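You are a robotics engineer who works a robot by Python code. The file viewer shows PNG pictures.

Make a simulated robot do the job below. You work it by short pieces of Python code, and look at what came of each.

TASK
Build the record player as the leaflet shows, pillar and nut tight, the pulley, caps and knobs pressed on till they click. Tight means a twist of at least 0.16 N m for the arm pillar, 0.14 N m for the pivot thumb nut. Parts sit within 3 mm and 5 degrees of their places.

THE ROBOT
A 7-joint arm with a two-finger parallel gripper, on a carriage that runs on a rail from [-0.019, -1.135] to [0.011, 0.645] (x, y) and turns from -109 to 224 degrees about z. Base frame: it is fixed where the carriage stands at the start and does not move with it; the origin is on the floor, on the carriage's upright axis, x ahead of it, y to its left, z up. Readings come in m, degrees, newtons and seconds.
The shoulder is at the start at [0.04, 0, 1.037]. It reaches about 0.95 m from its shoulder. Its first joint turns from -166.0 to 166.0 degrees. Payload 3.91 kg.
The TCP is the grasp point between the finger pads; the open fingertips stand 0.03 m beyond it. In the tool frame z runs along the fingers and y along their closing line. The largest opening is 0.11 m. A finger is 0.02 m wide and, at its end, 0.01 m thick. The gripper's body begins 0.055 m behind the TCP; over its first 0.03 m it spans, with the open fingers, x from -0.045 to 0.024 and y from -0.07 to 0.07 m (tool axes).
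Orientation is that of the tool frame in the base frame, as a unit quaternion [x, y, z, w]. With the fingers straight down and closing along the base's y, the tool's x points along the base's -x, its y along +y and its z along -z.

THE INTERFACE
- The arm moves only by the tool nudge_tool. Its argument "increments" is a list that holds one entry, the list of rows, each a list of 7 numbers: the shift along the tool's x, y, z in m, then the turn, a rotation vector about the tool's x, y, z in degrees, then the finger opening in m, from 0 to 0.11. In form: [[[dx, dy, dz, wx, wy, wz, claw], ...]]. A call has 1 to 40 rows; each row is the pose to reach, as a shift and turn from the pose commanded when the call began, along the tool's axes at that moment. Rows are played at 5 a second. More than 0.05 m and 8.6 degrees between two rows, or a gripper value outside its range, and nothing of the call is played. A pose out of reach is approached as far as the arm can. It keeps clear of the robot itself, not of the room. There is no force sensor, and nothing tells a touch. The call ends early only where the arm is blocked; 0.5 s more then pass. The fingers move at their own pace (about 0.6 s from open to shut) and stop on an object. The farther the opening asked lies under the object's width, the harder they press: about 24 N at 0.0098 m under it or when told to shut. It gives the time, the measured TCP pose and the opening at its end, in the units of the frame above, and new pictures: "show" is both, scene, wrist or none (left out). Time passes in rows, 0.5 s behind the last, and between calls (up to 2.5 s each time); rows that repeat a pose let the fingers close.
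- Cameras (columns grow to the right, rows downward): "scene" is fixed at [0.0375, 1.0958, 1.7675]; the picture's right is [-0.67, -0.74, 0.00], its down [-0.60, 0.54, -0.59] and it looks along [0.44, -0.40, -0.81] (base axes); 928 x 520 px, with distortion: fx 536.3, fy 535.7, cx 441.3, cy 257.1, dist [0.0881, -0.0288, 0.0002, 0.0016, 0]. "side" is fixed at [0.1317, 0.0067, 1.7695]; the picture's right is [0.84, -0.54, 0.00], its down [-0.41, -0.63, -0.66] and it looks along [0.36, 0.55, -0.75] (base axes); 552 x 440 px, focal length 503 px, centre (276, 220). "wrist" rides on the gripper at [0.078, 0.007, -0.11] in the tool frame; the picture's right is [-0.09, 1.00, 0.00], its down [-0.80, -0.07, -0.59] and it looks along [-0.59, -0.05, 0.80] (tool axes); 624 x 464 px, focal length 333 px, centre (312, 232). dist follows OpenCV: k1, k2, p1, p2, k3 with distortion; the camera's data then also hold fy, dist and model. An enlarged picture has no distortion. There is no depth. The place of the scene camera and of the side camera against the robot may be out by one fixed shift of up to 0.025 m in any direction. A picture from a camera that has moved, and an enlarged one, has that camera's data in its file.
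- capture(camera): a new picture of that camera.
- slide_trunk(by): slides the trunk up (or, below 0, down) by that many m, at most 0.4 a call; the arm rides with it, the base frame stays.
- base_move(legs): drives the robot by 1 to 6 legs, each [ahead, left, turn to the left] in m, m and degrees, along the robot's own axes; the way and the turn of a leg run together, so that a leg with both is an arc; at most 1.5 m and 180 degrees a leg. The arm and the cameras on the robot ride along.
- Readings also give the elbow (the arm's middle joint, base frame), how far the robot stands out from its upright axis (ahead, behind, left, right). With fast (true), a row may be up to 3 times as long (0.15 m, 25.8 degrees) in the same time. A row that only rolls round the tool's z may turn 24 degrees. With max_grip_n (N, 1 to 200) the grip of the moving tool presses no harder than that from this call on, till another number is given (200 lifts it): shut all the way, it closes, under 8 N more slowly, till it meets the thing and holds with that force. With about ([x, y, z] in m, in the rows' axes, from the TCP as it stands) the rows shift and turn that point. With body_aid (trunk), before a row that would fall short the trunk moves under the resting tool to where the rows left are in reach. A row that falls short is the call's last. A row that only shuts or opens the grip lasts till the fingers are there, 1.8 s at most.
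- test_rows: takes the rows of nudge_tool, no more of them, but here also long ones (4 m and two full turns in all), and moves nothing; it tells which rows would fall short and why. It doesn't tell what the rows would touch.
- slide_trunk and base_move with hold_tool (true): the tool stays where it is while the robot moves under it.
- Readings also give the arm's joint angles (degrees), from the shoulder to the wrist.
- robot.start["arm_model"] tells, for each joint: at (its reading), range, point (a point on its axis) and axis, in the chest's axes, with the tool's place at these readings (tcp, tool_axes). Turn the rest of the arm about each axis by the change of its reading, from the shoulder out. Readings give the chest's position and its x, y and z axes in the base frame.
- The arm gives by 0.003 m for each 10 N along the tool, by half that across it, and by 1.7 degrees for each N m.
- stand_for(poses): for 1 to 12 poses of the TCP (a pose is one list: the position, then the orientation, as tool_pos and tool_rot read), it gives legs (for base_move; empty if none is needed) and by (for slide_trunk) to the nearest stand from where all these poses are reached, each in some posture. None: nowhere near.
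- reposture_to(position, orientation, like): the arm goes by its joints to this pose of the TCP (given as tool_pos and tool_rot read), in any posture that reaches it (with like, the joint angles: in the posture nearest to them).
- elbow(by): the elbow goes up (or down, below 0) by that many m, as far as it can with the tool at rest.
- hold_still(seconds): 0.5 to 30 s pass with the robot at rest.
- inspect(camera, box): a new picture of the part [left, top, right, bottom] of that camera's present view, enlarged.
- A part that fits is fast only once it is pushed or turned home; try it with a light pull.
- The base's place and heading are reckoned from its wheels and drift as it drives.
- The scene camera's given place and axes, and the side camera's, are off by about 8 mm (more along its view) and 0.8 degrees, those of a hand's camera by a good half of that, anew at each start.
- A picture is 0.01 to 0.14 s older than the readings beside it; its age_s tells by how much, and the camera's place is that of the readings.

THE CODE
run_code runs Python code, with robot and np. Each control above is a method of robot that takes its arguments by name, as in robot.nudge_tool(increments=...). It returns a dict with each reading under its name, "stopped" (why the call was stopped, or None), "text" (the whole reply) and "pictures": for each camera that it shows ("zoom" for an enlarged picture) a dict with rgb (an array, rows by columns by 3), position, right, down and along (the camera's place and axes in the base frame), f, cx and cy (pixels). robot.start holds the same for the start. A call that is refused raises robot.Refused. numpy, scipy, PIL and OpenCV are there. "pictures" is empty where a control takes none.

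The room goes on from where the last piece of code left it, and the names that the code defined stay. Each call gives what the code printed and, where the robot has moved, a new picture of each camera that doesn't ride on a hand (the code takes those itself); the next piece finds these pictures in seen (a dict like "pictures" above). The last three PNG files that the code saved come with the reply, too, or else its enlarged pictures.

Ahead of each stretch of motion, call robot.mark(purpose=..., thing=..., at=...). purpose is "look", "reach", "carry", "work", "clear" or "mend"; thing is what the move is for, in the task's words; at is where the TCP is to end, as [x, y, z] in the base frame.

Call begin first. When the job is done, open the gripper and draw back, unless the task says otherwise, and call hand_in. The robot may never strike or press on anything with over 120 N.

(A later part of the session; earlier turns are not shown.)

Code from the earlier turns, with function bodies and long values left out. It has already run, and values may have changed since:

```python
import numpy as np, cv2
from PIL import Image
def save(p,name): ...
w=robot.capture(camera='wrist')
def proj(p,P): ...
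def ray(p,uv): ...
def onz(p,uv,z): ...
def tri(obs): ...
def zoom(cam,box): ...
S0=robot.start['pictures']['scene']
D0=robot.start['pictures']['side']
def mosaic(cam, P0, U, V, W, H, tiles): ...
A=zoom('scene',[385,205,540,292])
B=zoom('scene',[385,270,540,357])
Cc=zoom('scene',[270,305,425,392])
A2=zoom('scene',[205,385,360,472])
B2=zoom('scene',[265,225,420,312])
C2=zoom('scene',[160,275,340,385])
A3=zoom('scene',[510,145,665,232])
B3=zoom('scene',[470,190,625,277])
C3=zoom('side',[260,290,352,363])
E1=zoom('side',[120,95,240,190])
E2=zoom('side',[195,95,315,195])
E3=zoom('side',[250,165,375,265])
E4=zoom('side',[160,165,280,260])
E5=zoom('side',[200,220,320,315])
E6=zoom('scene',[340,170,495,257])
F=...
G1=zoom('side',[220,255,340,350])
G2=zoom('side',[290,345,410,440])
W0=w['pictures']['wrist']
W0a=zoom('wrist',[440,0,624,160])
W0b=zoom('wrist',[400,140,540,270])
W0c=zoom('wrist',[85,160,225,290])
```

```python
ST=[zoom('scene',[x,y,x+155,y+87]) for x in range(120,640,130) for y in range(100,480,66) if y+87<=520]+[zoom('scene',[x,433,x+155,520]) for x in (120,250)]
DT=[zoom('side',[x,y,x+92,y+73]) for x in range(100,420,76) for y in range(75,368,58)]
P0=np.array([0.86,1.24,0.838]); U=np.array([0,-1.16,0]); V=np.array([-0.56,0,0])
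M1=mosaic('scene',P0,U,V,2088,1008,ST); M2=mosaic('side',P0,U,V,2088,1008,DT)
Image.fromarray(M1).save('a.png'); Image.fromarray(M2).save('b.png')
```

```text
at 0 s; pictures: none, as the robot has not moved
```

View /workdir/runs/start0/a.png

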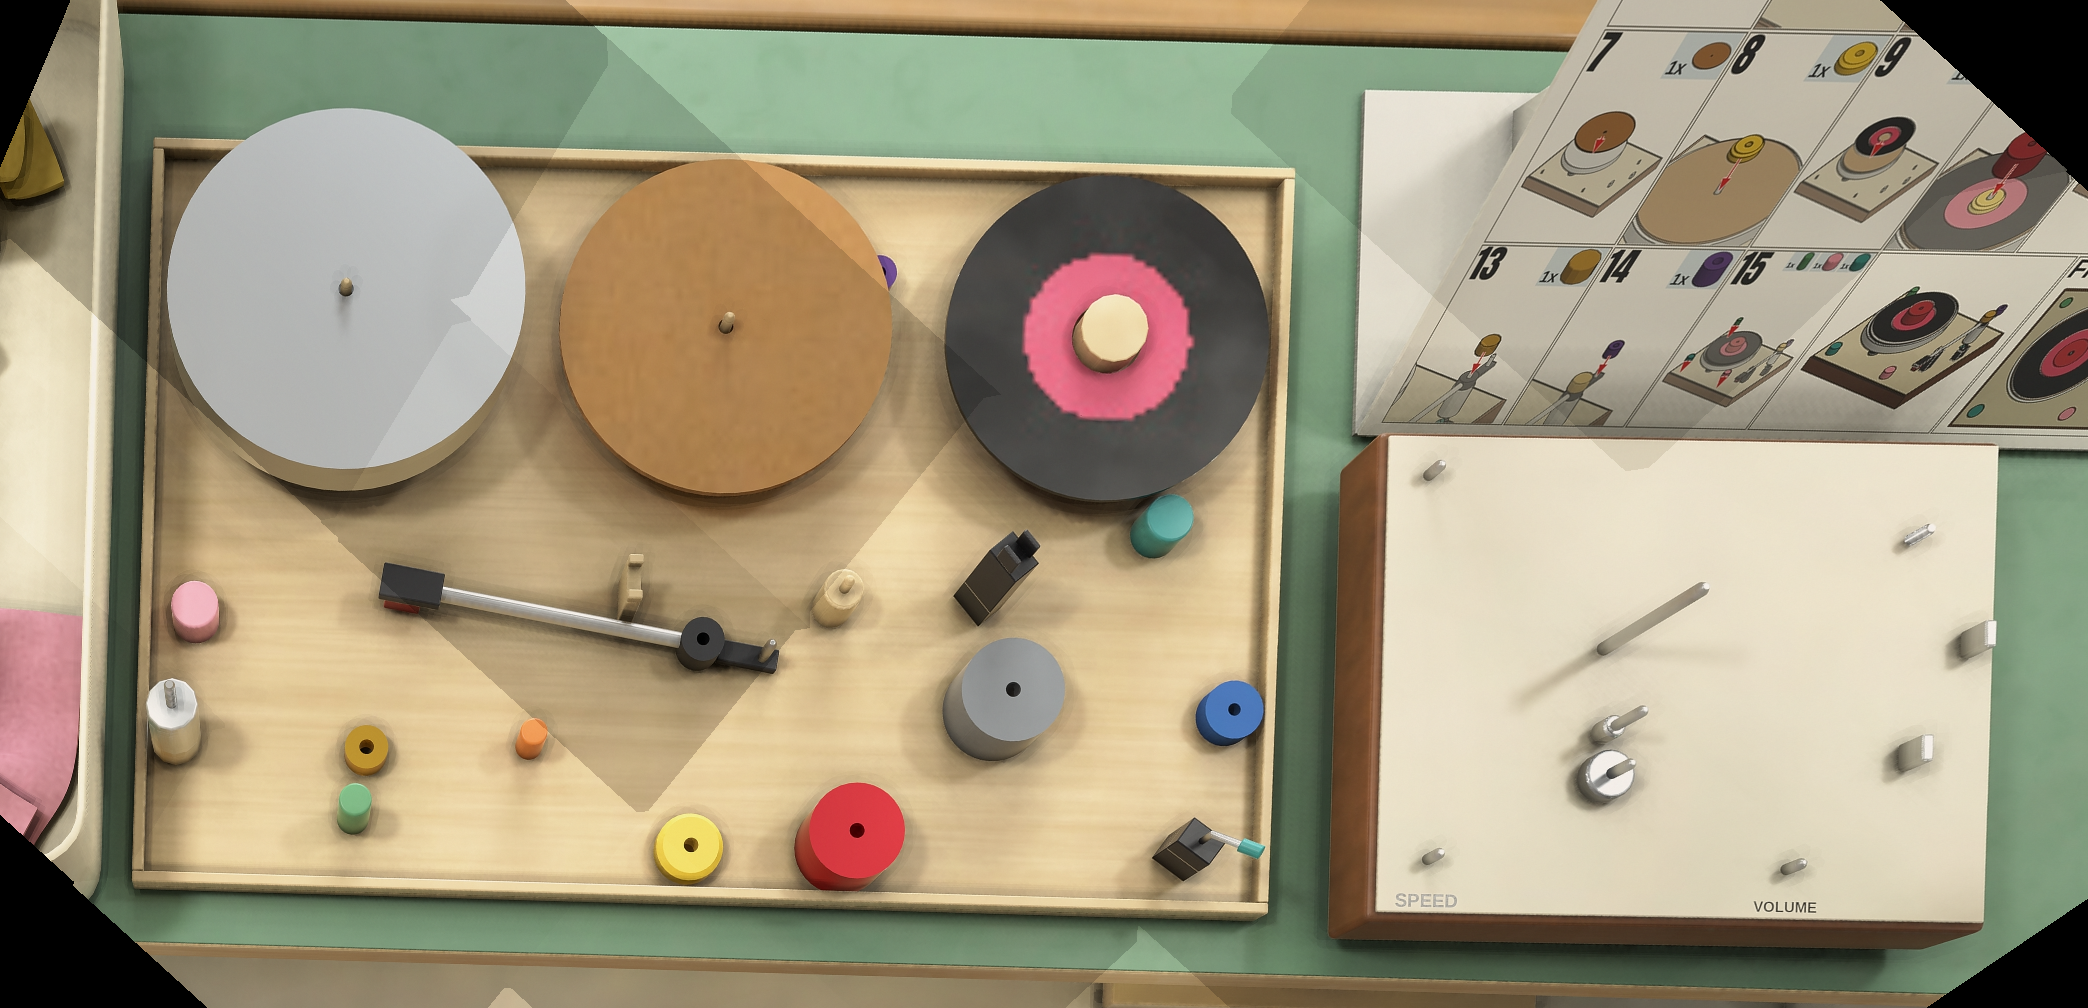

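```python
import os,time
print(os.getcwd(), sorted(os.listdir('.'))[-12:])
Image.fromarray(M1).save('m1.png'); Image.fromarray(M2).save('m2.png')
```

```text
/workdir/runs/start0 ['.link', '.mark', '.new', '.shown', 'a.png', 'b.png', 'c.png', 'now.json', 'pics', 'printed.txt', 'w.png']
at 0 s; pictures: none, as the robot has not moved
```

View /workdir/runs/start0/m2.png

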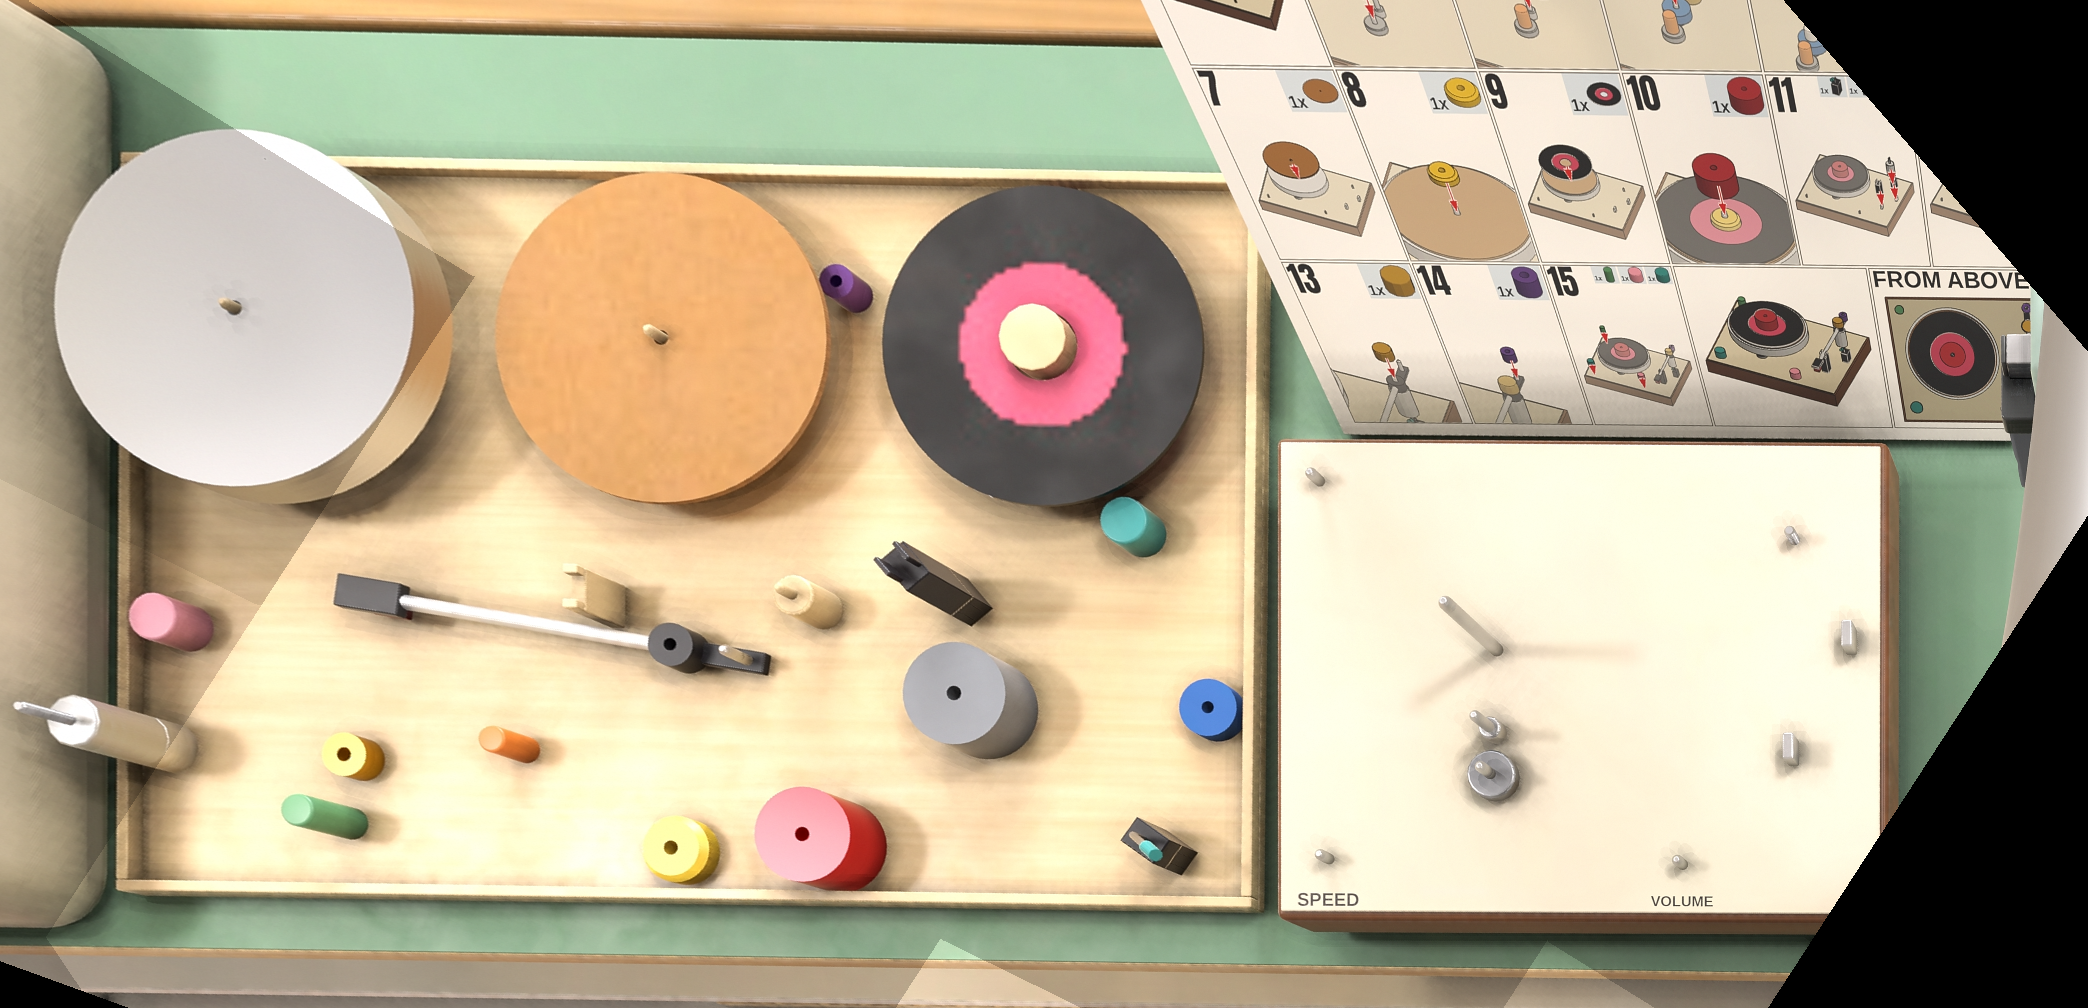

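```python
_=zoom('scene',[0,0,464,260]); _=zoom('scene',[0,260,464,520]); _=zoom('scene',[400,80,760,282])
```

```text
at 0 s; pictures: 095_zoom.png, 096_zoom.png, 097_zoom.png
```

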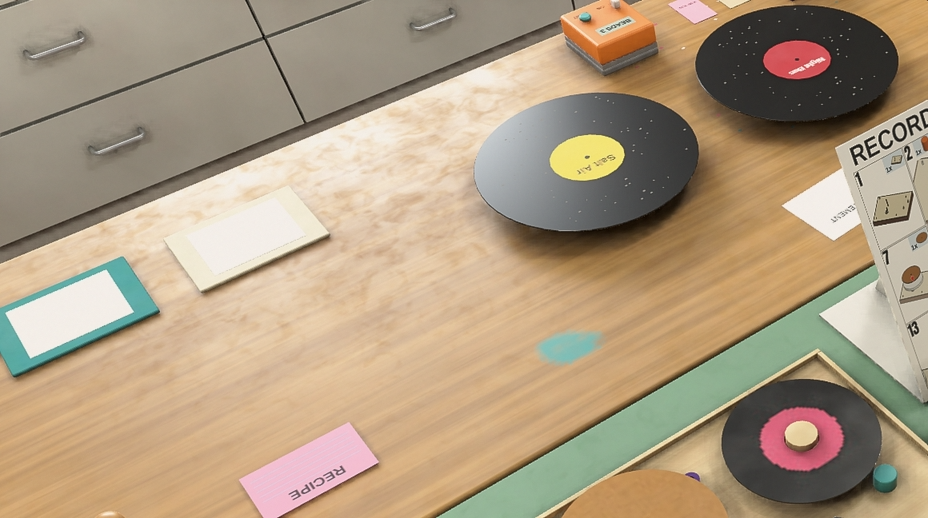

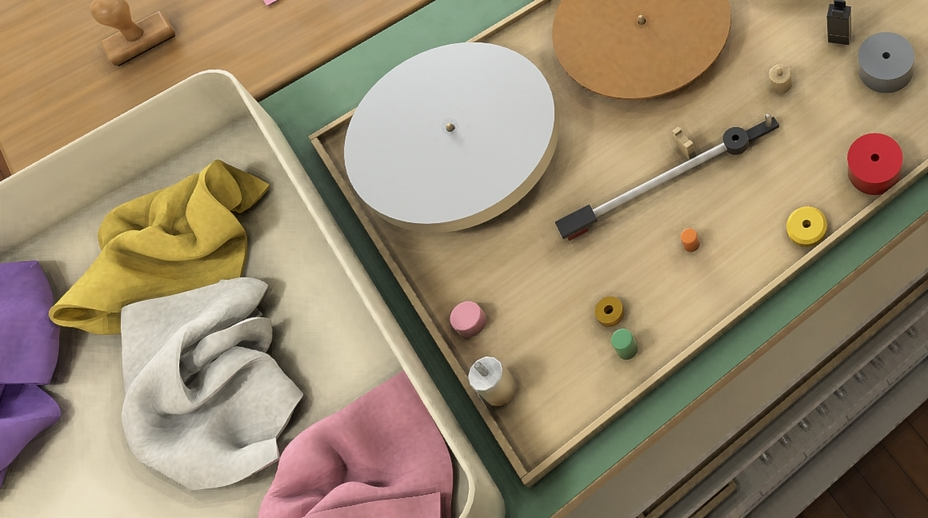

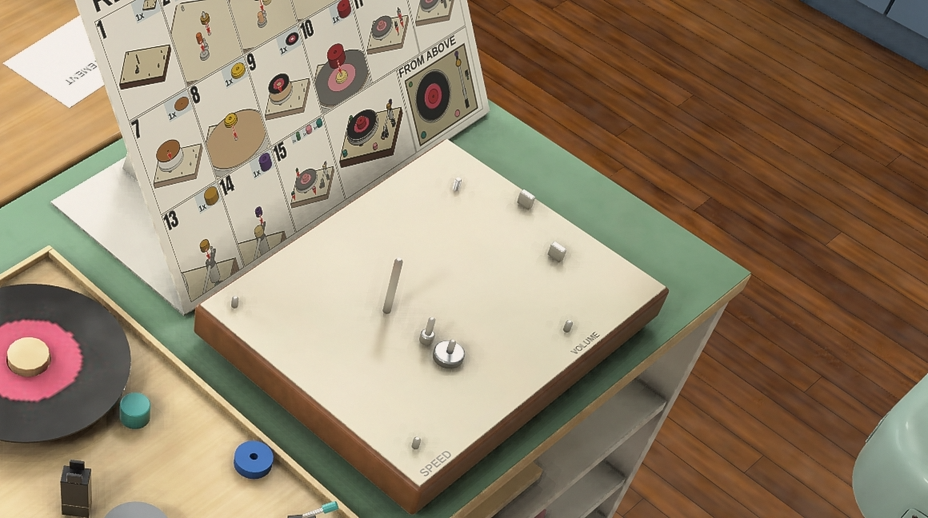

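```python
def crop(M,box,s):
    im=Image.fromarray(M).crop(box); return im.resize((int(im.width*s),int(im.height*s)),Image.LANCZOS)
_=zoom('side',[215,85,307,158]); _=zoom('side',[280,170,372,243]); _=zoom('scene',[150,270,305,357])
```

```text
at 0 s; pictures: 098_zoom.png, 099_zoom.png, 100_zoom.png
```

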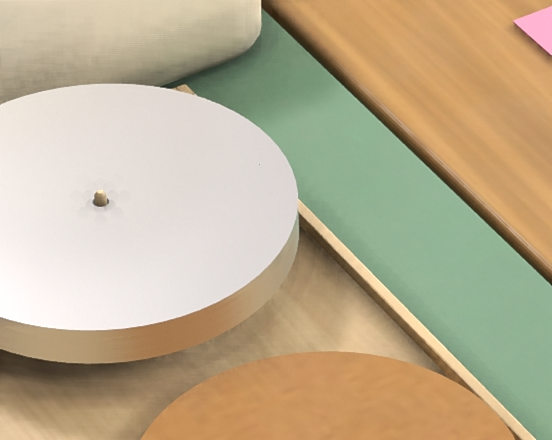

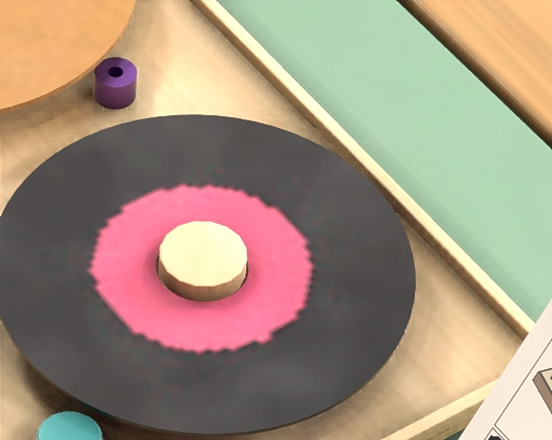

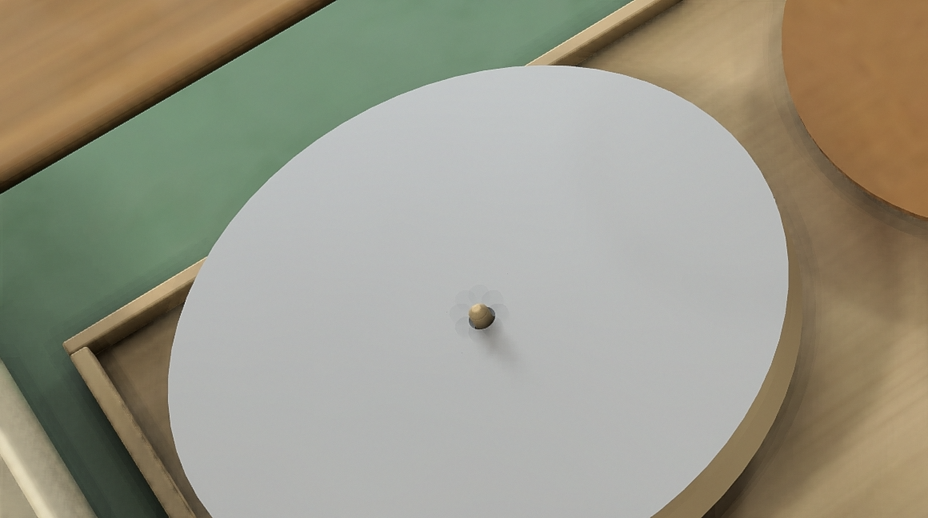

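```python
from scipy.spatial.transform import Rotation as Rot, Slerp
from scipy.optimize import least_squares
np.set_printoptions(precision=4,suppress=True,linewidth=160)
st=robot.start
Rt=Rot.from_quat(st['tool_rot']).as_matrix(); pt=np.array(st['tool_pos'])
def camR(p): return np.stack([p['right'],p['down'],p['along']],1)
print(Rt.T@(W0['position']-pt)); print(Rt.T@camR(W0))
print(st['tool_rot'], w.keys())
# fingertip corners seen, in tool frame at z=0.03
for p,uv in [(W0b,(163,62)),(W0b,(146,187)),(W0c,(443,57)),(W0c,(485,181))]:
    d=Rt.T@ray(p,uv); o=Rt.T@(p['position']-pt); print(o+d*(0.03-o[2])/d[2])
AM=st['arm_model']
def fk(q):
    R=np.eye(3); t=np.zeros(3); pts=[]
    for i in range(7):
        a=np.array(AM['axis'][i]); a=a/np.linalg.norm(a); c=np.array(AM['point'][i])
        pts.append(R@c+t)
        Ri=Rot.from_rotvec(a*np.radians(q[i]-AM['at'][i])).as_matrix()
        t=R@(c-Ri@c)+t; R=R@Ri
    return R@np.array(AM['tcp'])+t, R@np.array(AM['tool_axes']).T, np.array(pts)
print(fk([0]*7))
def Rdown(yaw=0,pitch=0):
    # yaw about base z; pitch>0 leans the fingers forward (away from the camera side)
    return Rot.from_euler('z',yaw,degrees=True).as_matrix()@Rot.from_euler('y',-pitch,degrees=True).as_matrix()@np.diag([-1.,1,-1])
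def q_(R): return list(Rot.from_matrix(R).as_quat())
poses=[[0.445,1.142,0.88]+q_(Rdown()),[0.511,1.131,0.87]+q_(Rdown()),[0.69,0.758,0.87]+q_(Rdown()),[0.56,0.2,0.95]+q_(Rdown()),[0.49,0.17,0.95]+q_(Rdown())]
print(robot.stand_for(poses=[[float(x) for x in p] for p in poses]))
```

```text
[ 0.0769  0.0072 -0.1085]
[[-0.0872 -0.8021 -0.5909]
 [ 0.9962 -0.0688 -0.0536]
 [ 0.0023 -0.5932  0.805 ]]
[0.0, 1.0, 0.001, 0.0] dict_keys(['stopped', 'text', 'taken', 'pictures'])
[0.0117 0.0528 0.03  ]
[-0.006   0.0527  0.03  ]
[ 0.0118 -0.0543  0.03  ]
[-0.0072 -0.0542  0.03  ]
(array([0.0399, 0.    , 0.945 ]), array([[ 1.    , -0.0001, -0.0001],
       [ 0.0001,  1.    ,  0.    ],
       [ 0.0001, -0.    ,  1.    ]]), array([[ 0.04  ,  0.    , -0.16  ],
       [ 0.04  ,  0.    ,  0.    ],
       [ 0.04  ,  0.    ,  0.114 ],
       [ 0.0778, -0.    ,  0.38  ],
       [ 0.04  , -0.    ,  0.4952],
       [ 0.0399, -0.    ,  0.74  ],
       [ 0.0399, -0.    ,  0.81  ]]))
{'stopped': None, 'text': 'legs: [[0.0106, 0.649, 0.0]]\nby: 0.1', 'legs': [[0.0106, 0.649, 0.0]], 'by': 0.1, 'pictures': {}}
at 0 s; pictures: scene, side
```

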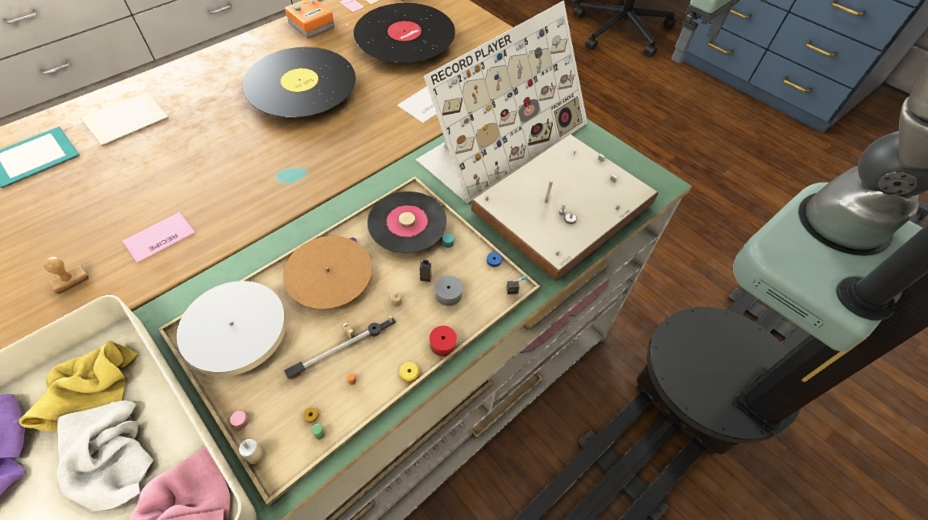

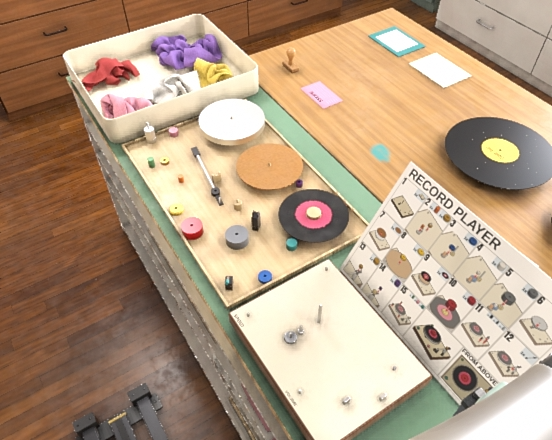

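```python
robot.mark(purpose='reach',thing='motor pulley',at=[0.44,0.946,0.88])
r=robot.slide_trunk(by=0.09); print(r['text'])
r=robot.base_move(legs=[[0.0106,0.635,0.0]]); print(r['text'])
W1=robot.capture(camera='wrist')['pictures']['wrist']; save(W1,'w1.png')
print({a:b for a,b in W1.items() if a!='rgb'})
Rt=Rot.from_quat(r['tool_rot']).as_matrix(); pt=np.array(r['tool_pos'])
print(Rt.T@(W1['position']-pt)); print(Rt.T@camR(W1))
```

```text
t: 1.7
tool_pos: [0.4643, 0.0011, 1.1816]
tool_rot: [0.0, 1.0, 0.001, 0.0]
finger_gap: 0.11
joint angles: [-16.2, 6.9, -17.4, 107.5, 2.2, 65.9, -1.9]
elbow: [0.1218, 0.0116, 1.5005]
trunk travel left (down, up): [-0.572, 0.018]
robot x, y, heading: [-0.0002, -0.0025, 0.1]
stands out: [0.51, 0.209, 0.856, 1.347]
chest position: [0.0007, -0.0011, 1.126]
chest axes: [[1.0, 0.0, 0.0001], [0.0, 1.0, 0.0], [-0.0001, 0.0, 1.0]]
t: 5.2
tool_pos: [0.476, 0.6182, 1.1823]
tool_rot: [0.002, 1.0, 0.0, -0.001]
finger_gap: 0.11
joint angles: [-16.3, 6.9, -17.4, 107.4, 2.2, 66.0, -1.9]
elbow: [0.1347, 0.63, 1.5021]
trunk travel left (down, up): [-0.572, 0.018]
robot x, y, heading: [0.0073, 0.6143, -0.4]
stands out: [0.511, 0.209, 0.272, 1.965]
chest position: [0.0106, 0.6183, 1.1268]
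chest axes: [[1.0, -0.0047, 0.0], [0.0047, 1.0, 0.0002], [0.0, -0.0002, 1.0]]
{'position': array([0.3973, 0.625 , 1.2916]), 'right': array([ 0.095 ,  0.9955, -0.0006]), 'down': array([ 0.801 , -0.0762,  0.5939]), 'along': array([ 0.5911, -0.0569, -0.8046]), 'f': 333.3, 'cx': 312.0, 'cy': 232.0, 'age_s': 0.027}
[ 0.0789  0.0065 -0.1091]
[[-0.091  -0.8001 -0.5929]
 [ 0.9959 -0.073  -0.0545]
 [ 0.0004 -0.5955  0.8034]]
at 5 s; pictures: scene, side, w1.png
```

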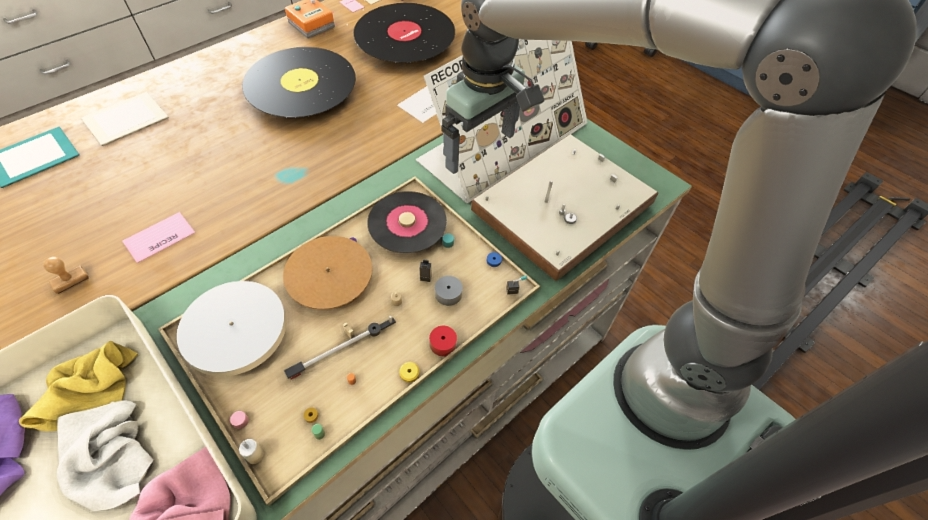

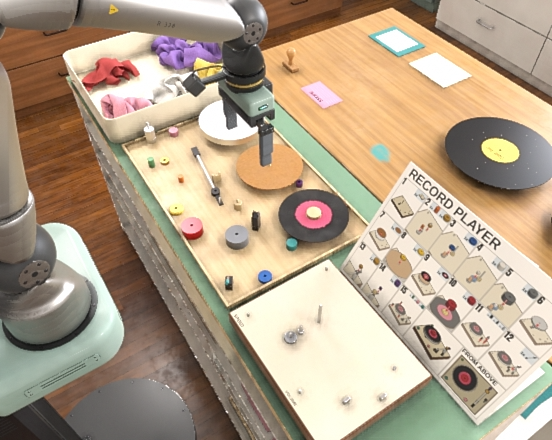

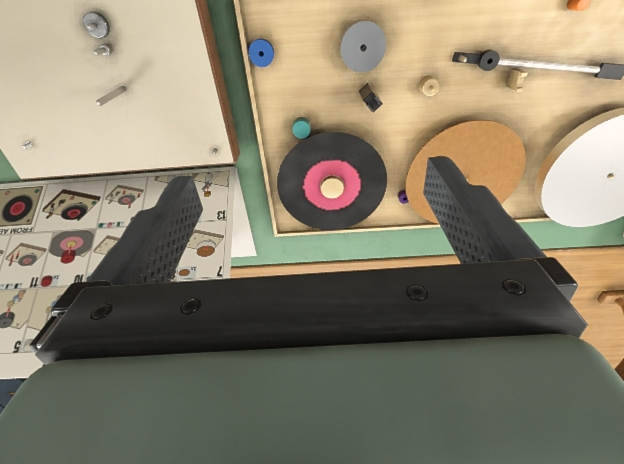

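```python
W1a=zoom('wrist',[10,0,220,160]); W1b=zoom('wrist',[235,10,445,166]); W1c=zoom('wrist',[414,0,624,200])
```

```text
at 5 s; pictures: 107_zoom.png, 108_zoom.png, 109_zoom.png
```

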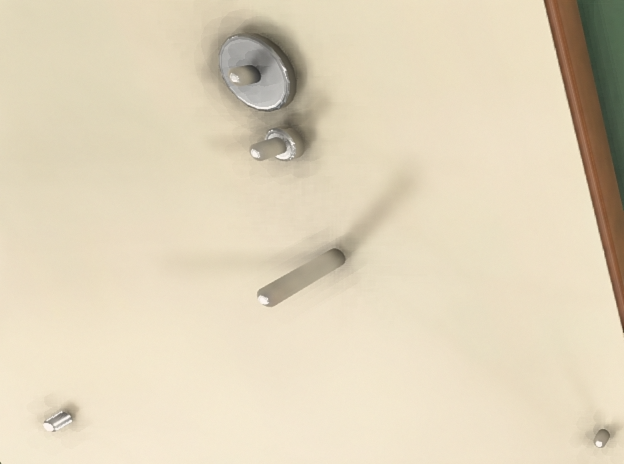

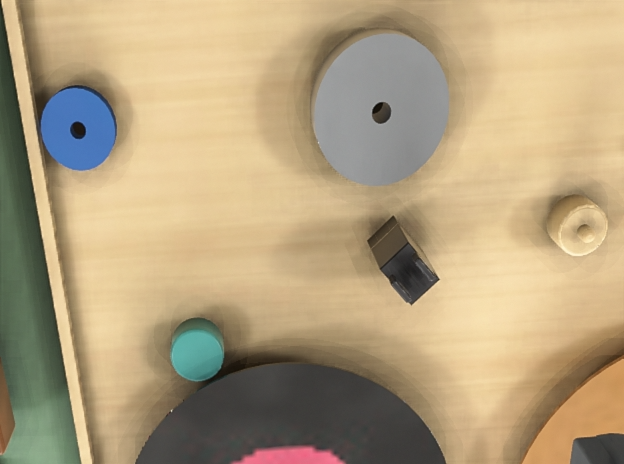

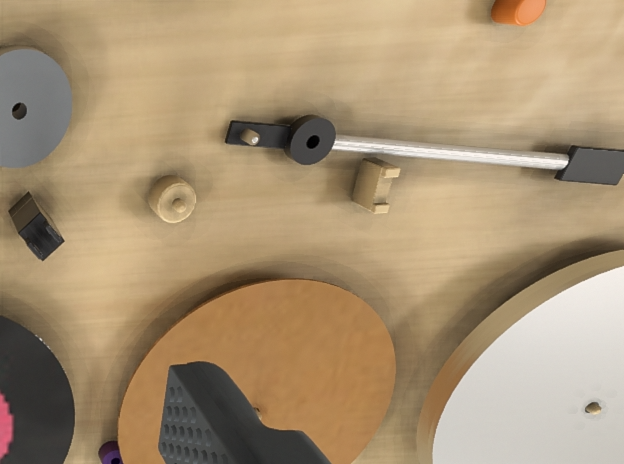

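```python
H4=zoom('scene',[410,90,565,177]); H5=zoom('side',[200,95,300,175]); W1d=zoom('wrist',[260,110,440,244])
```

```text
at 5 s; pictures: 110_zoom.png, 111_zoom.png, 112_zoom.png
```

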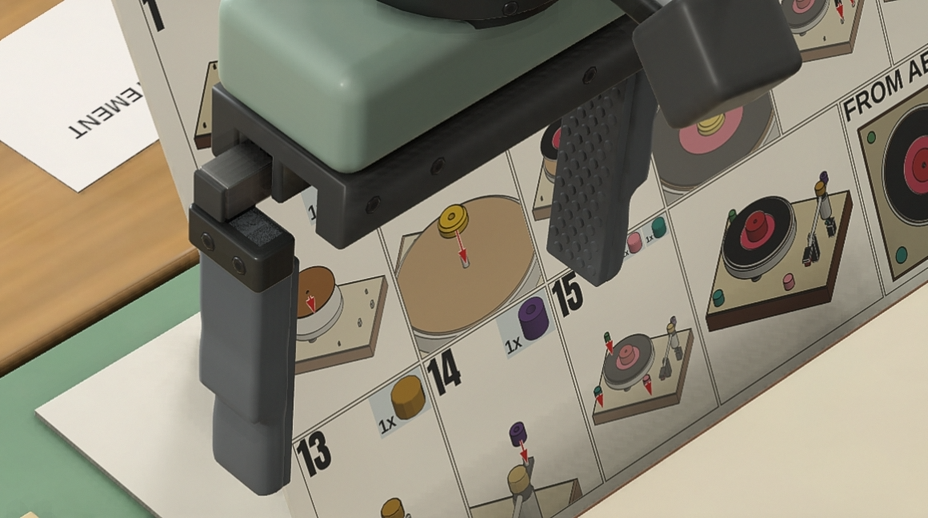

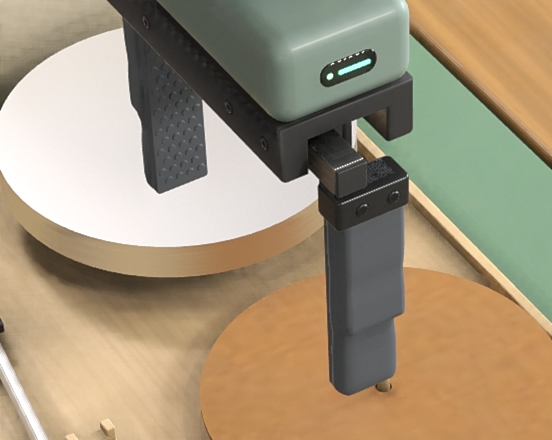

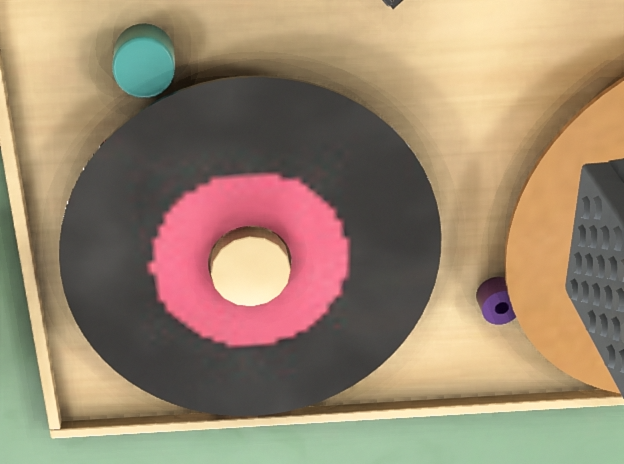

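```python
R0=np.array(AM['tool_axes']).T
def orth(M):
    u,s,vt=np.linalg.svd(M); return u@vt
Rm=orth(R0.T@camR(W0)); tm=np.array([0.078,0.007,-0.1093])
def toolpose(p):
    R=orth(camR(p))@Rm.T
    return p['position']-R@tm, R
def kind(p):
    if np.linalg.norm(p['position']-S0['position'])<1e-3: return 'scene'
    if np.linalg.norm(p['position']-D0['position'])<1e-3: return 'side'
    return 'wrist'
CAL={'scene':np.zeros(6),'side':np.zeros(6),'wrist':np.zeros(6)}
def cor(p,cal=None,extra=None):
    c=(cal or CAL)[kind(p)]
    if extra is not None: c=c+extra
    R=orth(camR(p)); q=dict(p); q['position']=p['position']+R@c[:3]
    R=R@Rot.from_rotvec(c[3:]).as_matrix(); q['right'],q['down'],q['along']=R.T
    return q
OBS={k:list(v) for k,v in F.items()}
def add(name,p,uv): OBS.setdefault(name,[]).append((p,uv))
add('spindle_tip',W1a,(263,299)); add('idler_tip',W1a,(255,153)); add('motor_tip',W1a,(234,76))
add('blue',W1b,(78,130)); add('gray',W1b,(381,112)); add('teal',W1b,(197,355)); add('hub',W1c,(313,141)); add('platter',W1c,(593,408)); add('recpeg',W1d,(251,270)); add('purple',W1d,(501,307))
add('stud',W1a,(48,426)); add('stud',A3,(391,33)); add('stud',G2,(482,104))
add('lamp_pin',W1a,(600,442)); add('lamp_pin',B3,(110,39)); add('lamp_pin',G1,(490,57))
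add('speed_pin',B3,(528,363)); add('speed_pin',G1,(128,267))
add('vol_pin',A3,(647,360)); add('vol_pin',G2,(47,210))
add('tab_rest',A3,(623,187)); add('tab_rest',G2,(262,255))
add('tab_cue',A3,(552,66)); add('tab_cue',G2,(431,238))
add('cw_pin',Cc,(716,72)); add('cw_pin',E4,(276,153)); add('cw_pin',W1c,(254,139))
add('post',B,(68,138)); add('post',E4,(357,162)); add('post',W1c,(180,206))
add('traycorner2',E6,(451,38)); add('traycorner2',W1d,(50,436))
# fingertip corners: (picture, wrist picture giving the tool pose, sx, y, uv)
FO=[(W0b,W0b,1,.055,(163,62)),(W0b,W0b,-1,.055,(146,187)),(W0c,W0c,1,-.055,(443,57)),(W0c,W0c,-1,-.055,(485,181)),
(H4,W1,-1,-.055,(547,250)),(H4,W1,1,-.055,(593,286)),(H5,W1,1,.055,(160,193)),(H5,W1,-1,.055,(207,175))]
PT={}
def bundle(verbose=True):
    global CAL,PT,FW
    names=[k for k in OBS if len({tuple(np.round(p['position'],3)) for p,_ in OBS[k]})>1]
    X0=[PT[k] if k in PT else tri([(cor(p),uv) for p,uv in OBS[k]])[0] for k in names]
    keys=sorted({tuple(p['position']) for k in names for p,_ in OBS[k] if kind(p)=='wrist'})
    pre=[]
    for i,k in enumerate(names):
        for p,uv in OBS[k]:
            R=orth(camR(p)); d=R.T@ray(p,uv); kd=kind(p)
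            pre.append((i,['scene','side','wrist'].index(kd),keys.index(tuple(p['position'])) if kd=='wrist' else -1,p['position'],R,d[:2]/d[2],p['f']))
    I=np.array([a[0] for a in pre]); Cm=np.array([a[1] for a in pre]); Kk=np.array([a[2] for a in pre]); Pp=np.array([a[3] for a in pre]); Rr=np.array([a[4] for a in pre]); Nn=np.array([a[5] for a in pre]); Ff=np.array([a[6] for a in pre])
    n=len(names); nk=len(keys)
    def res(x,full=False):
        c=x[:18].reshape(3,6); fw=x[18:20]; X=x[20:20+3*n].reshape(n,3); E=np.vstack([x[20+3*n:].reshape(nk,6),np.zeros(6)])
        cc=c[Cm]+E[Kk]
        v=np.einsum('nji,nj->ni',Rr,X[I]-Pp)-cc[:,:3]
        v=Rot.from_rotvec(-cc[:,3:]).apply(v)
        e=(v[:,:2]/v[:,2:]-Nn)*Ff[:,None]
        cal={'scene':c[0],'side':c[1],'wrist':c[2]}
        ef=[]
        for p,wp,sx,y,uv in FO:
            t,R=toolpose(wp); ef.append(proj(cor(p,cal),t+R@np.array([sx*fw[0],y+np.sign(y)*fw[1],0.03]))[0]-uv)
        ef=np.array(ef)
        if full: return e,ef
        pri=np.concatenate([c[0]/[.015,.015,.015,.012,.012,.012],c[1]/[.015,.015,.015,.012,.012,.012],c[2]/[.004,.004,.004,.007,.007,.007],[(fw[0]-.0095)/.001,fw[1]/.0005],(E[:-1]/[.0003,.0003,.0003,.001,.001,.001]).ravel()])
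        return np.concatenate([e.ravel()/1.2,ef.ravel()/2.0,pri])
    x0=np.concatenate([CAL['scene'],CAL['side'],CAL['wrist'],[.0095,0],np.ravel(X0),np.zeros(6*nk)])
    s=least_squares(res,x0,x_scale=1e-3,loss='soft_l1',f_scale=2.0,max_nfev=30)
    x=s.x; c=x[:18].reshape(3,6); CAL={'scene':c[0],'side':c[1],'wrist':c[2]}; FW=x[18:20]
    for i,k in enumerate(names): PT[k]=x[20+3*i:23+3*i]
    e,ef=res(x,True)
    cov=np.linalg.inv(s.jac.T@s.jac); sd=np.sqrt(np.diag(cov))
    print('cal',c,FW,'rms',np.sqrt((e**2).mean()),'finger',np.abs(ef).max(), 'pic corr max',np.abs(x[20+3*n:].reshape(nk,6)).max(0))
    for i,k in enumerate(names):
        if verbose is True or (verbose and k in verbose): print(k,PT[k],'sd',np.round(sd[20+3*i:23+3*i]*1000,1),'maxres',np.round(np.abs(e[I==i]).max(),1),(I==i).sum())
bundle()
```

```text
cal [[-0.002   0.0002  0.0236 -0.015   0.002  -0.0089]
 [-0.0008  0.0092  0.0033 -0.0142  0.0067  0.0092]
 [ 0.      0.0021 -0.0026 -0.0072  0.0048  0.003 ]] [0.0095 0.0002] rms 0.3578035971695714 finger 2.9465932187883936 pic corr max [0.     0.0001 0.0001 0.0002 0.0001 0.    ]
spindle_tip [0.4824 0.3798 0.9109] sd [1.8 2.7 3.8] maxres 0.2 3
spindle_base [0.4819 0.3792 0.8465] sd [2.1 2.8 4.6] maxres 0.5 2
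idler_tip [0.4374 0.3804 0.876 ] sd [1.9 2.7 4.2] maxres 0.5 3
motor_tip [0.4129 0.3805 0.8689] sd [1.9 2.7 4.3] maxres 0.6 3
blue [0.4648 0.5553 0.8126] sd [2.1 1.6 4.8] maxres 0.6 3
gray [0.468  0.6844 0.8286] sd [2.  1.6 4.6] maxres 0.5 3
red [0.3911 0.7685 0.8285] sd [2.1 2.1 4.6] maxres 0.3 2
yellow [0.3889 0.8551 0.8123] sd [2.2 3.  5. ] maxres 0.2 2
orange [0.4474 0.9435 0.8209] sd [2.3 3.9 5.2] maxres 0.7 2
hub [0.5012 0.8503 0.8154] sd [2.3 3.  5. ] maxres 0.2 3
gold [0.4427 1.0356 0.8116] sd [2.5 4.9 5.6] maxres 0.5 2
green [0.4078 1.042  0.8278] sd [2.4 4.9 5.4] maxres 0.6 2
pink [0.5173 1.1313 0.8166] sd [3.  6.1 5.9] maxres 0.9 2
pillar_tip [0.4509 1.1417 0.8668] sd [2.6 6.  5.4] maxres 0.1 2
platter [0.6705 1.0502 0.8474] sd [3.7 5.3 5.2] maxres 0.7 3
mat [0.6648 0.8424 0.8271] sd [3.5 3.2 5.1] maxres 0.1 2
recpeg [0.659  0.6349 0.8341] sd [3.3 1.8 4.8] maxres 0.6 3
teal [0.5661 0.5957 0.8198] sd [2.5 1.7 4.8] maxres 0.5 3
purple [0.7011 0.7542 0.8164] sd [3.8 2.5 5.2] maxres 0.6 3
traycorner [0.3561 0.5347 0.81  ] sd [2.2 1.7 4.8] maxres 0.6 2
stud [0.5399 0.2184 0.8586] sd [2.7 4.5 4.9] maxres 0.8 3
lamp_pin [0.5733 0.4739 0.8575] sd [2.5 2.1 4.4] maxres 0.7 3
speed_pin [0.3703 0.4717 0.8589] sd [2.  1.9 4.2] maxres 0.5 2
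vol_pin [0.3656 0.2812 0.8586] sd [2.2 3.8 4.6] maxres 0.0 2
tab_rest [0.425  0.2192 0.8604] sd [2.3 4.4 4.8] maxres 0.1 2
tab_cue [0.4845 0.1874 0.8606] sd [2.5 4.8 5. ] maxres 0.2 2
cw_pin [0.4952 0.8139 0.8233] sd [2.2 2.6 4.8] maxres 0.5 3
post [0.5246 0.7745 0.8334] sd [2.3 2.3 4.7] maxres 0.9 3
traycorner2 [0.7636 0.523  0.8075] sd [4.9 2.6 6.2] maxres 0.1 2
at 5 s; pictures: none, as the robot has not moved
```

```python
CMD={'p':toolpose(W1)[0],'R':toolpose(W1)[1],'g':0.11}
print(CMD)
def ang(Ra,Rb): return np.degrees(np.linalg.norm(Rot.from_matrix(Ra.T@Rb).as_rotvec()))
def plan(keys,smooth=2.5,start=None):
    """keys: dicts p,R,g,v(m/row),w(deg/row),hold(rows). Returns rows (p,R,g)."""
    s=start or CMD
    p0,R0_,g0=s['p'].copy(),s['R'].copy(),s['g']
    sub=10; P=[p0]; Q=[Rot.from_matrix(R0_).as_quat()]; G=[g0]
    for k in keys:
        p1=np.array(k.get('p',p0),float); R1=k.get('R',R0_); g1=k.get('g',g0)
        n=max(np.linalg.norm(p1-p0)/k.get('v',0.042),ang(R0_,R1)/k.get('w',7.5),k.get('hold',0),0.1)
        m=int(np.ceil(n*sub)); rv=Rot.from_matrix(R0_.T@R1).as_rotvec()
        for j in range(1,m+1):
            f=j/m; P.append(p0+(p1-p0)*f)
            q=Rot.from_matrix(R0_@Rot.from_rotvec(rv*f).as_matrix()).as_quat()
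            Q.append(q if q@Q[-1]>0 else -q); G.append(g1)
        p0,R0_,g0=p1,R1,g1
    P=np.array(P);Q=np.array(Q); L=max(1,int(smooth*sub))
    def sm(A):
        B=np.vstack([np.repeat(A[:1],L-1,0),A,np.repeat(A[-1:],L-1,0)])
        return np.stack([np.convolve(B[:,i],np.ones(L)/L,'valid') for i in range(A.shape[1])],1)
    P=sm(P);Q=sm(Q); G=[G[0]]*(L//2)+G+[G[-1]]*(L-1-L//2)
    N=len(P)-1; n=int(np.ceil(N/sub)); idx=[int(round(N*(j+1)/n)) for j in range(n)]
    return [(P[i],Rot.from_quat(Q[i]).as_matrix(),G[i]) for i in idx]
def incs(rows,start=None):
    s=start or CMD
    return [[[float(x) for x in (*(s['R'].T@(p-s['p'])),*np.degrees(Rot.from_matrix(s['R'].T@R).as_rotvec()),g)] for p,R,g in rows]]
LOG=[]
def wcap(): return robot.capture(camera='wrist')['pictures']['wrist']
def play(rows,quiet=False,**kw):
    global LAST,WP
    for i in range(0,len(rows),40):
        part=rows[i:i+40]
        r=robot.nudge_tool(increments=incs(part),**kw); LAST=r
        CMD.update(p=part[-1][0].copy(),R=part[-1][1].copy(),g=part[-1][2])
        if r['stopped']: print('STOPPED',r['text']); break
    WP=wcap(); t,R=toolpose(WP)
    Rr=Rot.from_quat(r['tool_rot']).as_matrix()
    LOG.append((CMD['p'].copy(),CMD['R'].copy(),t,R,np.array(r['tool_pos']),Rr))
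    if not quiet: print('t',r['t'],'cmd',CMD['p'],'cam-cmd mm',np.round((t-CMD['p'])*1000,1),'deg',np.round(np.degrees(Rot.from_matrix(R@CMD['R'].T).as_rotvec()),2),'read-cmd',np.round((np.array(r['tool_pos'])-CMD['p'])*1000,1),'gap',r['finger_gap'],'q',r['joint angles'])
    return r
def go(*keys,smooth=2.5,**kw): return play(plan(keys,smooth),**kw)
def test(*keys):
    rows=plan(keys); 
    if len(rows)>40: rows=[rows[int(round(i))] for i in np.linspace(0,len(rows)-1,40)]
    print(len(rows),robot.test_rows(increments=incs(rows))['text'])
K=dict
test(K(p=[0.42,0.85,1.0],R=Rdown(0,40),g=0.04),K(p=[0.394,0.945,0.892],R=Rdown(0,60)),K(p=[0.447,0.9435,0.895],R=Rdown(0,0)))
```

```text
{'p': array([0.4753, 0.6173, 1.1824]), 'R': array([[-1.    ,  0.0079,  0.0009],
       [ 0.0079,  1.    , -0.0005],
       [-0.0009, -0.0005, -1.    ]]), 'g': 0.11}
22 every row is in reach
at 5 s; pictures: scene, side
```

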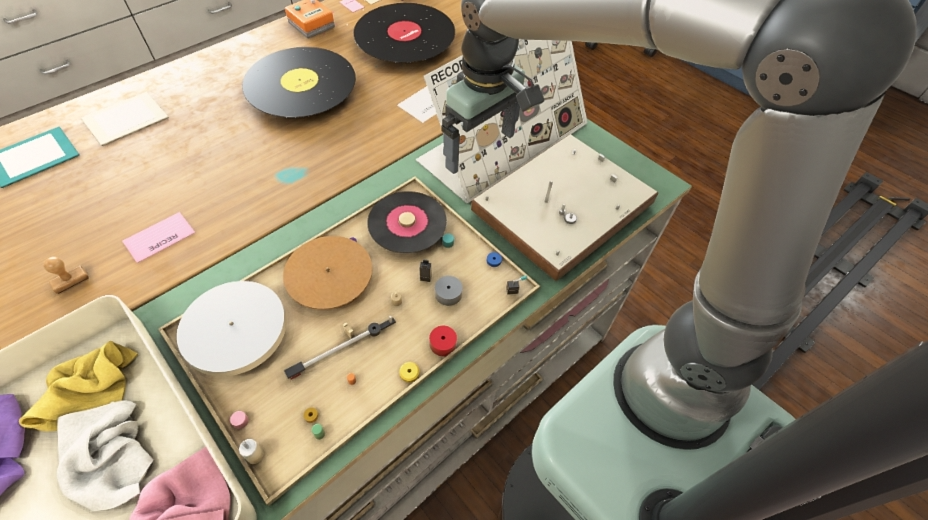

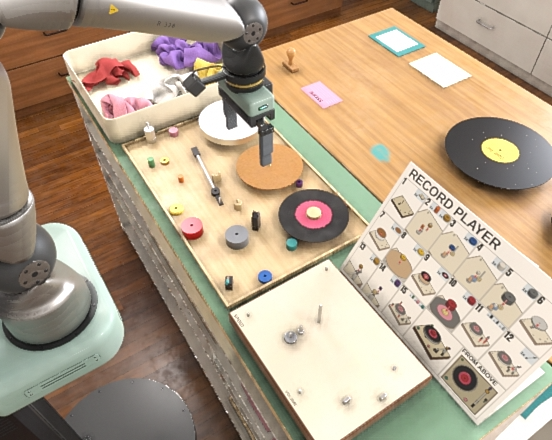

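```python
robot.mark(purpose='look',thing='white cap and thumb nut, hidden under the discs',at=[0.394,0.945,0.892])
go(K(p=[0.42,0.85,1.0],R=Rdown(0,42),g=0.035),K(p=[0.394,0.945,0.892],R=Rdown(0,60)))
W2=WP; save(W2,'w1.png')
W2a=zoom('wrist',[60,20,320,213]); W2b=zoom('wrist',[290,10,550,203])
save(W2a,'a.png'); save(W2b,'b.png')
```

```text
t 8.5 cmd [0.394 0.945 0.892] cam-cmd mm [-1.1  2.4 -2.1] deg [ 0.09 -0.07  0.19] read-cmd [-0.6  2.7 -0.4] gap 0.0352 q [-53.1, 48.9, 11.2, 128.4, -116.8, 65.8, 172.3]
at 9 s; pictures: scene, side, w1.png, a.png, b.png
```

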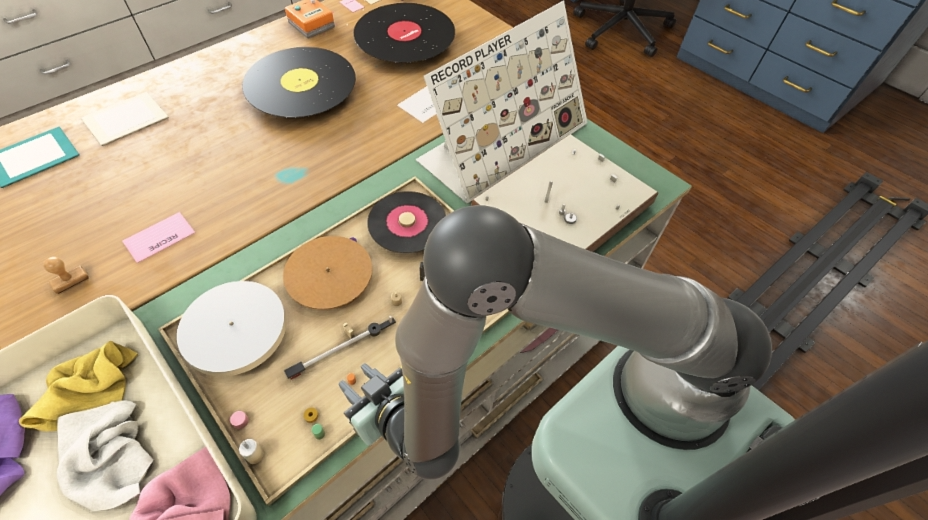

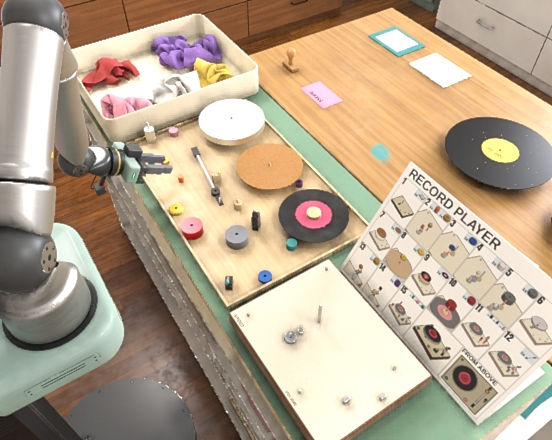

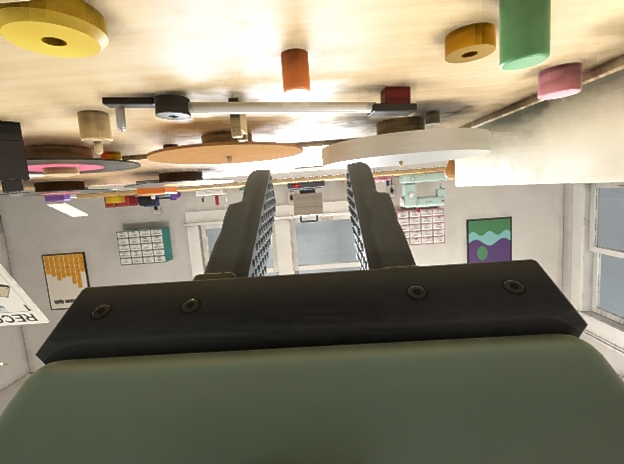

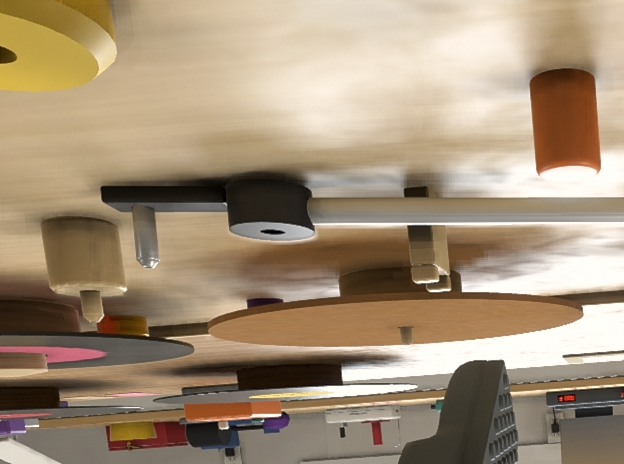

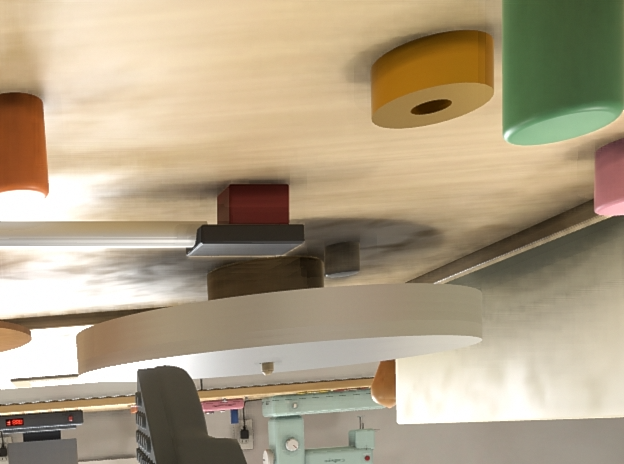

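```python
W2c=zoom('wrist',[365,85,469,162]); W2d=zoom('wrist',[45,115,149,192]); W2e=zoom('wrist',[185,100,289,177])
for p,n in [(W2c,'a'),(W2d,'b'),(W2e,'c')]: save(p,n+'.png')
```

```text
at 9 s; pictures: a.png, b.png, c.png
```

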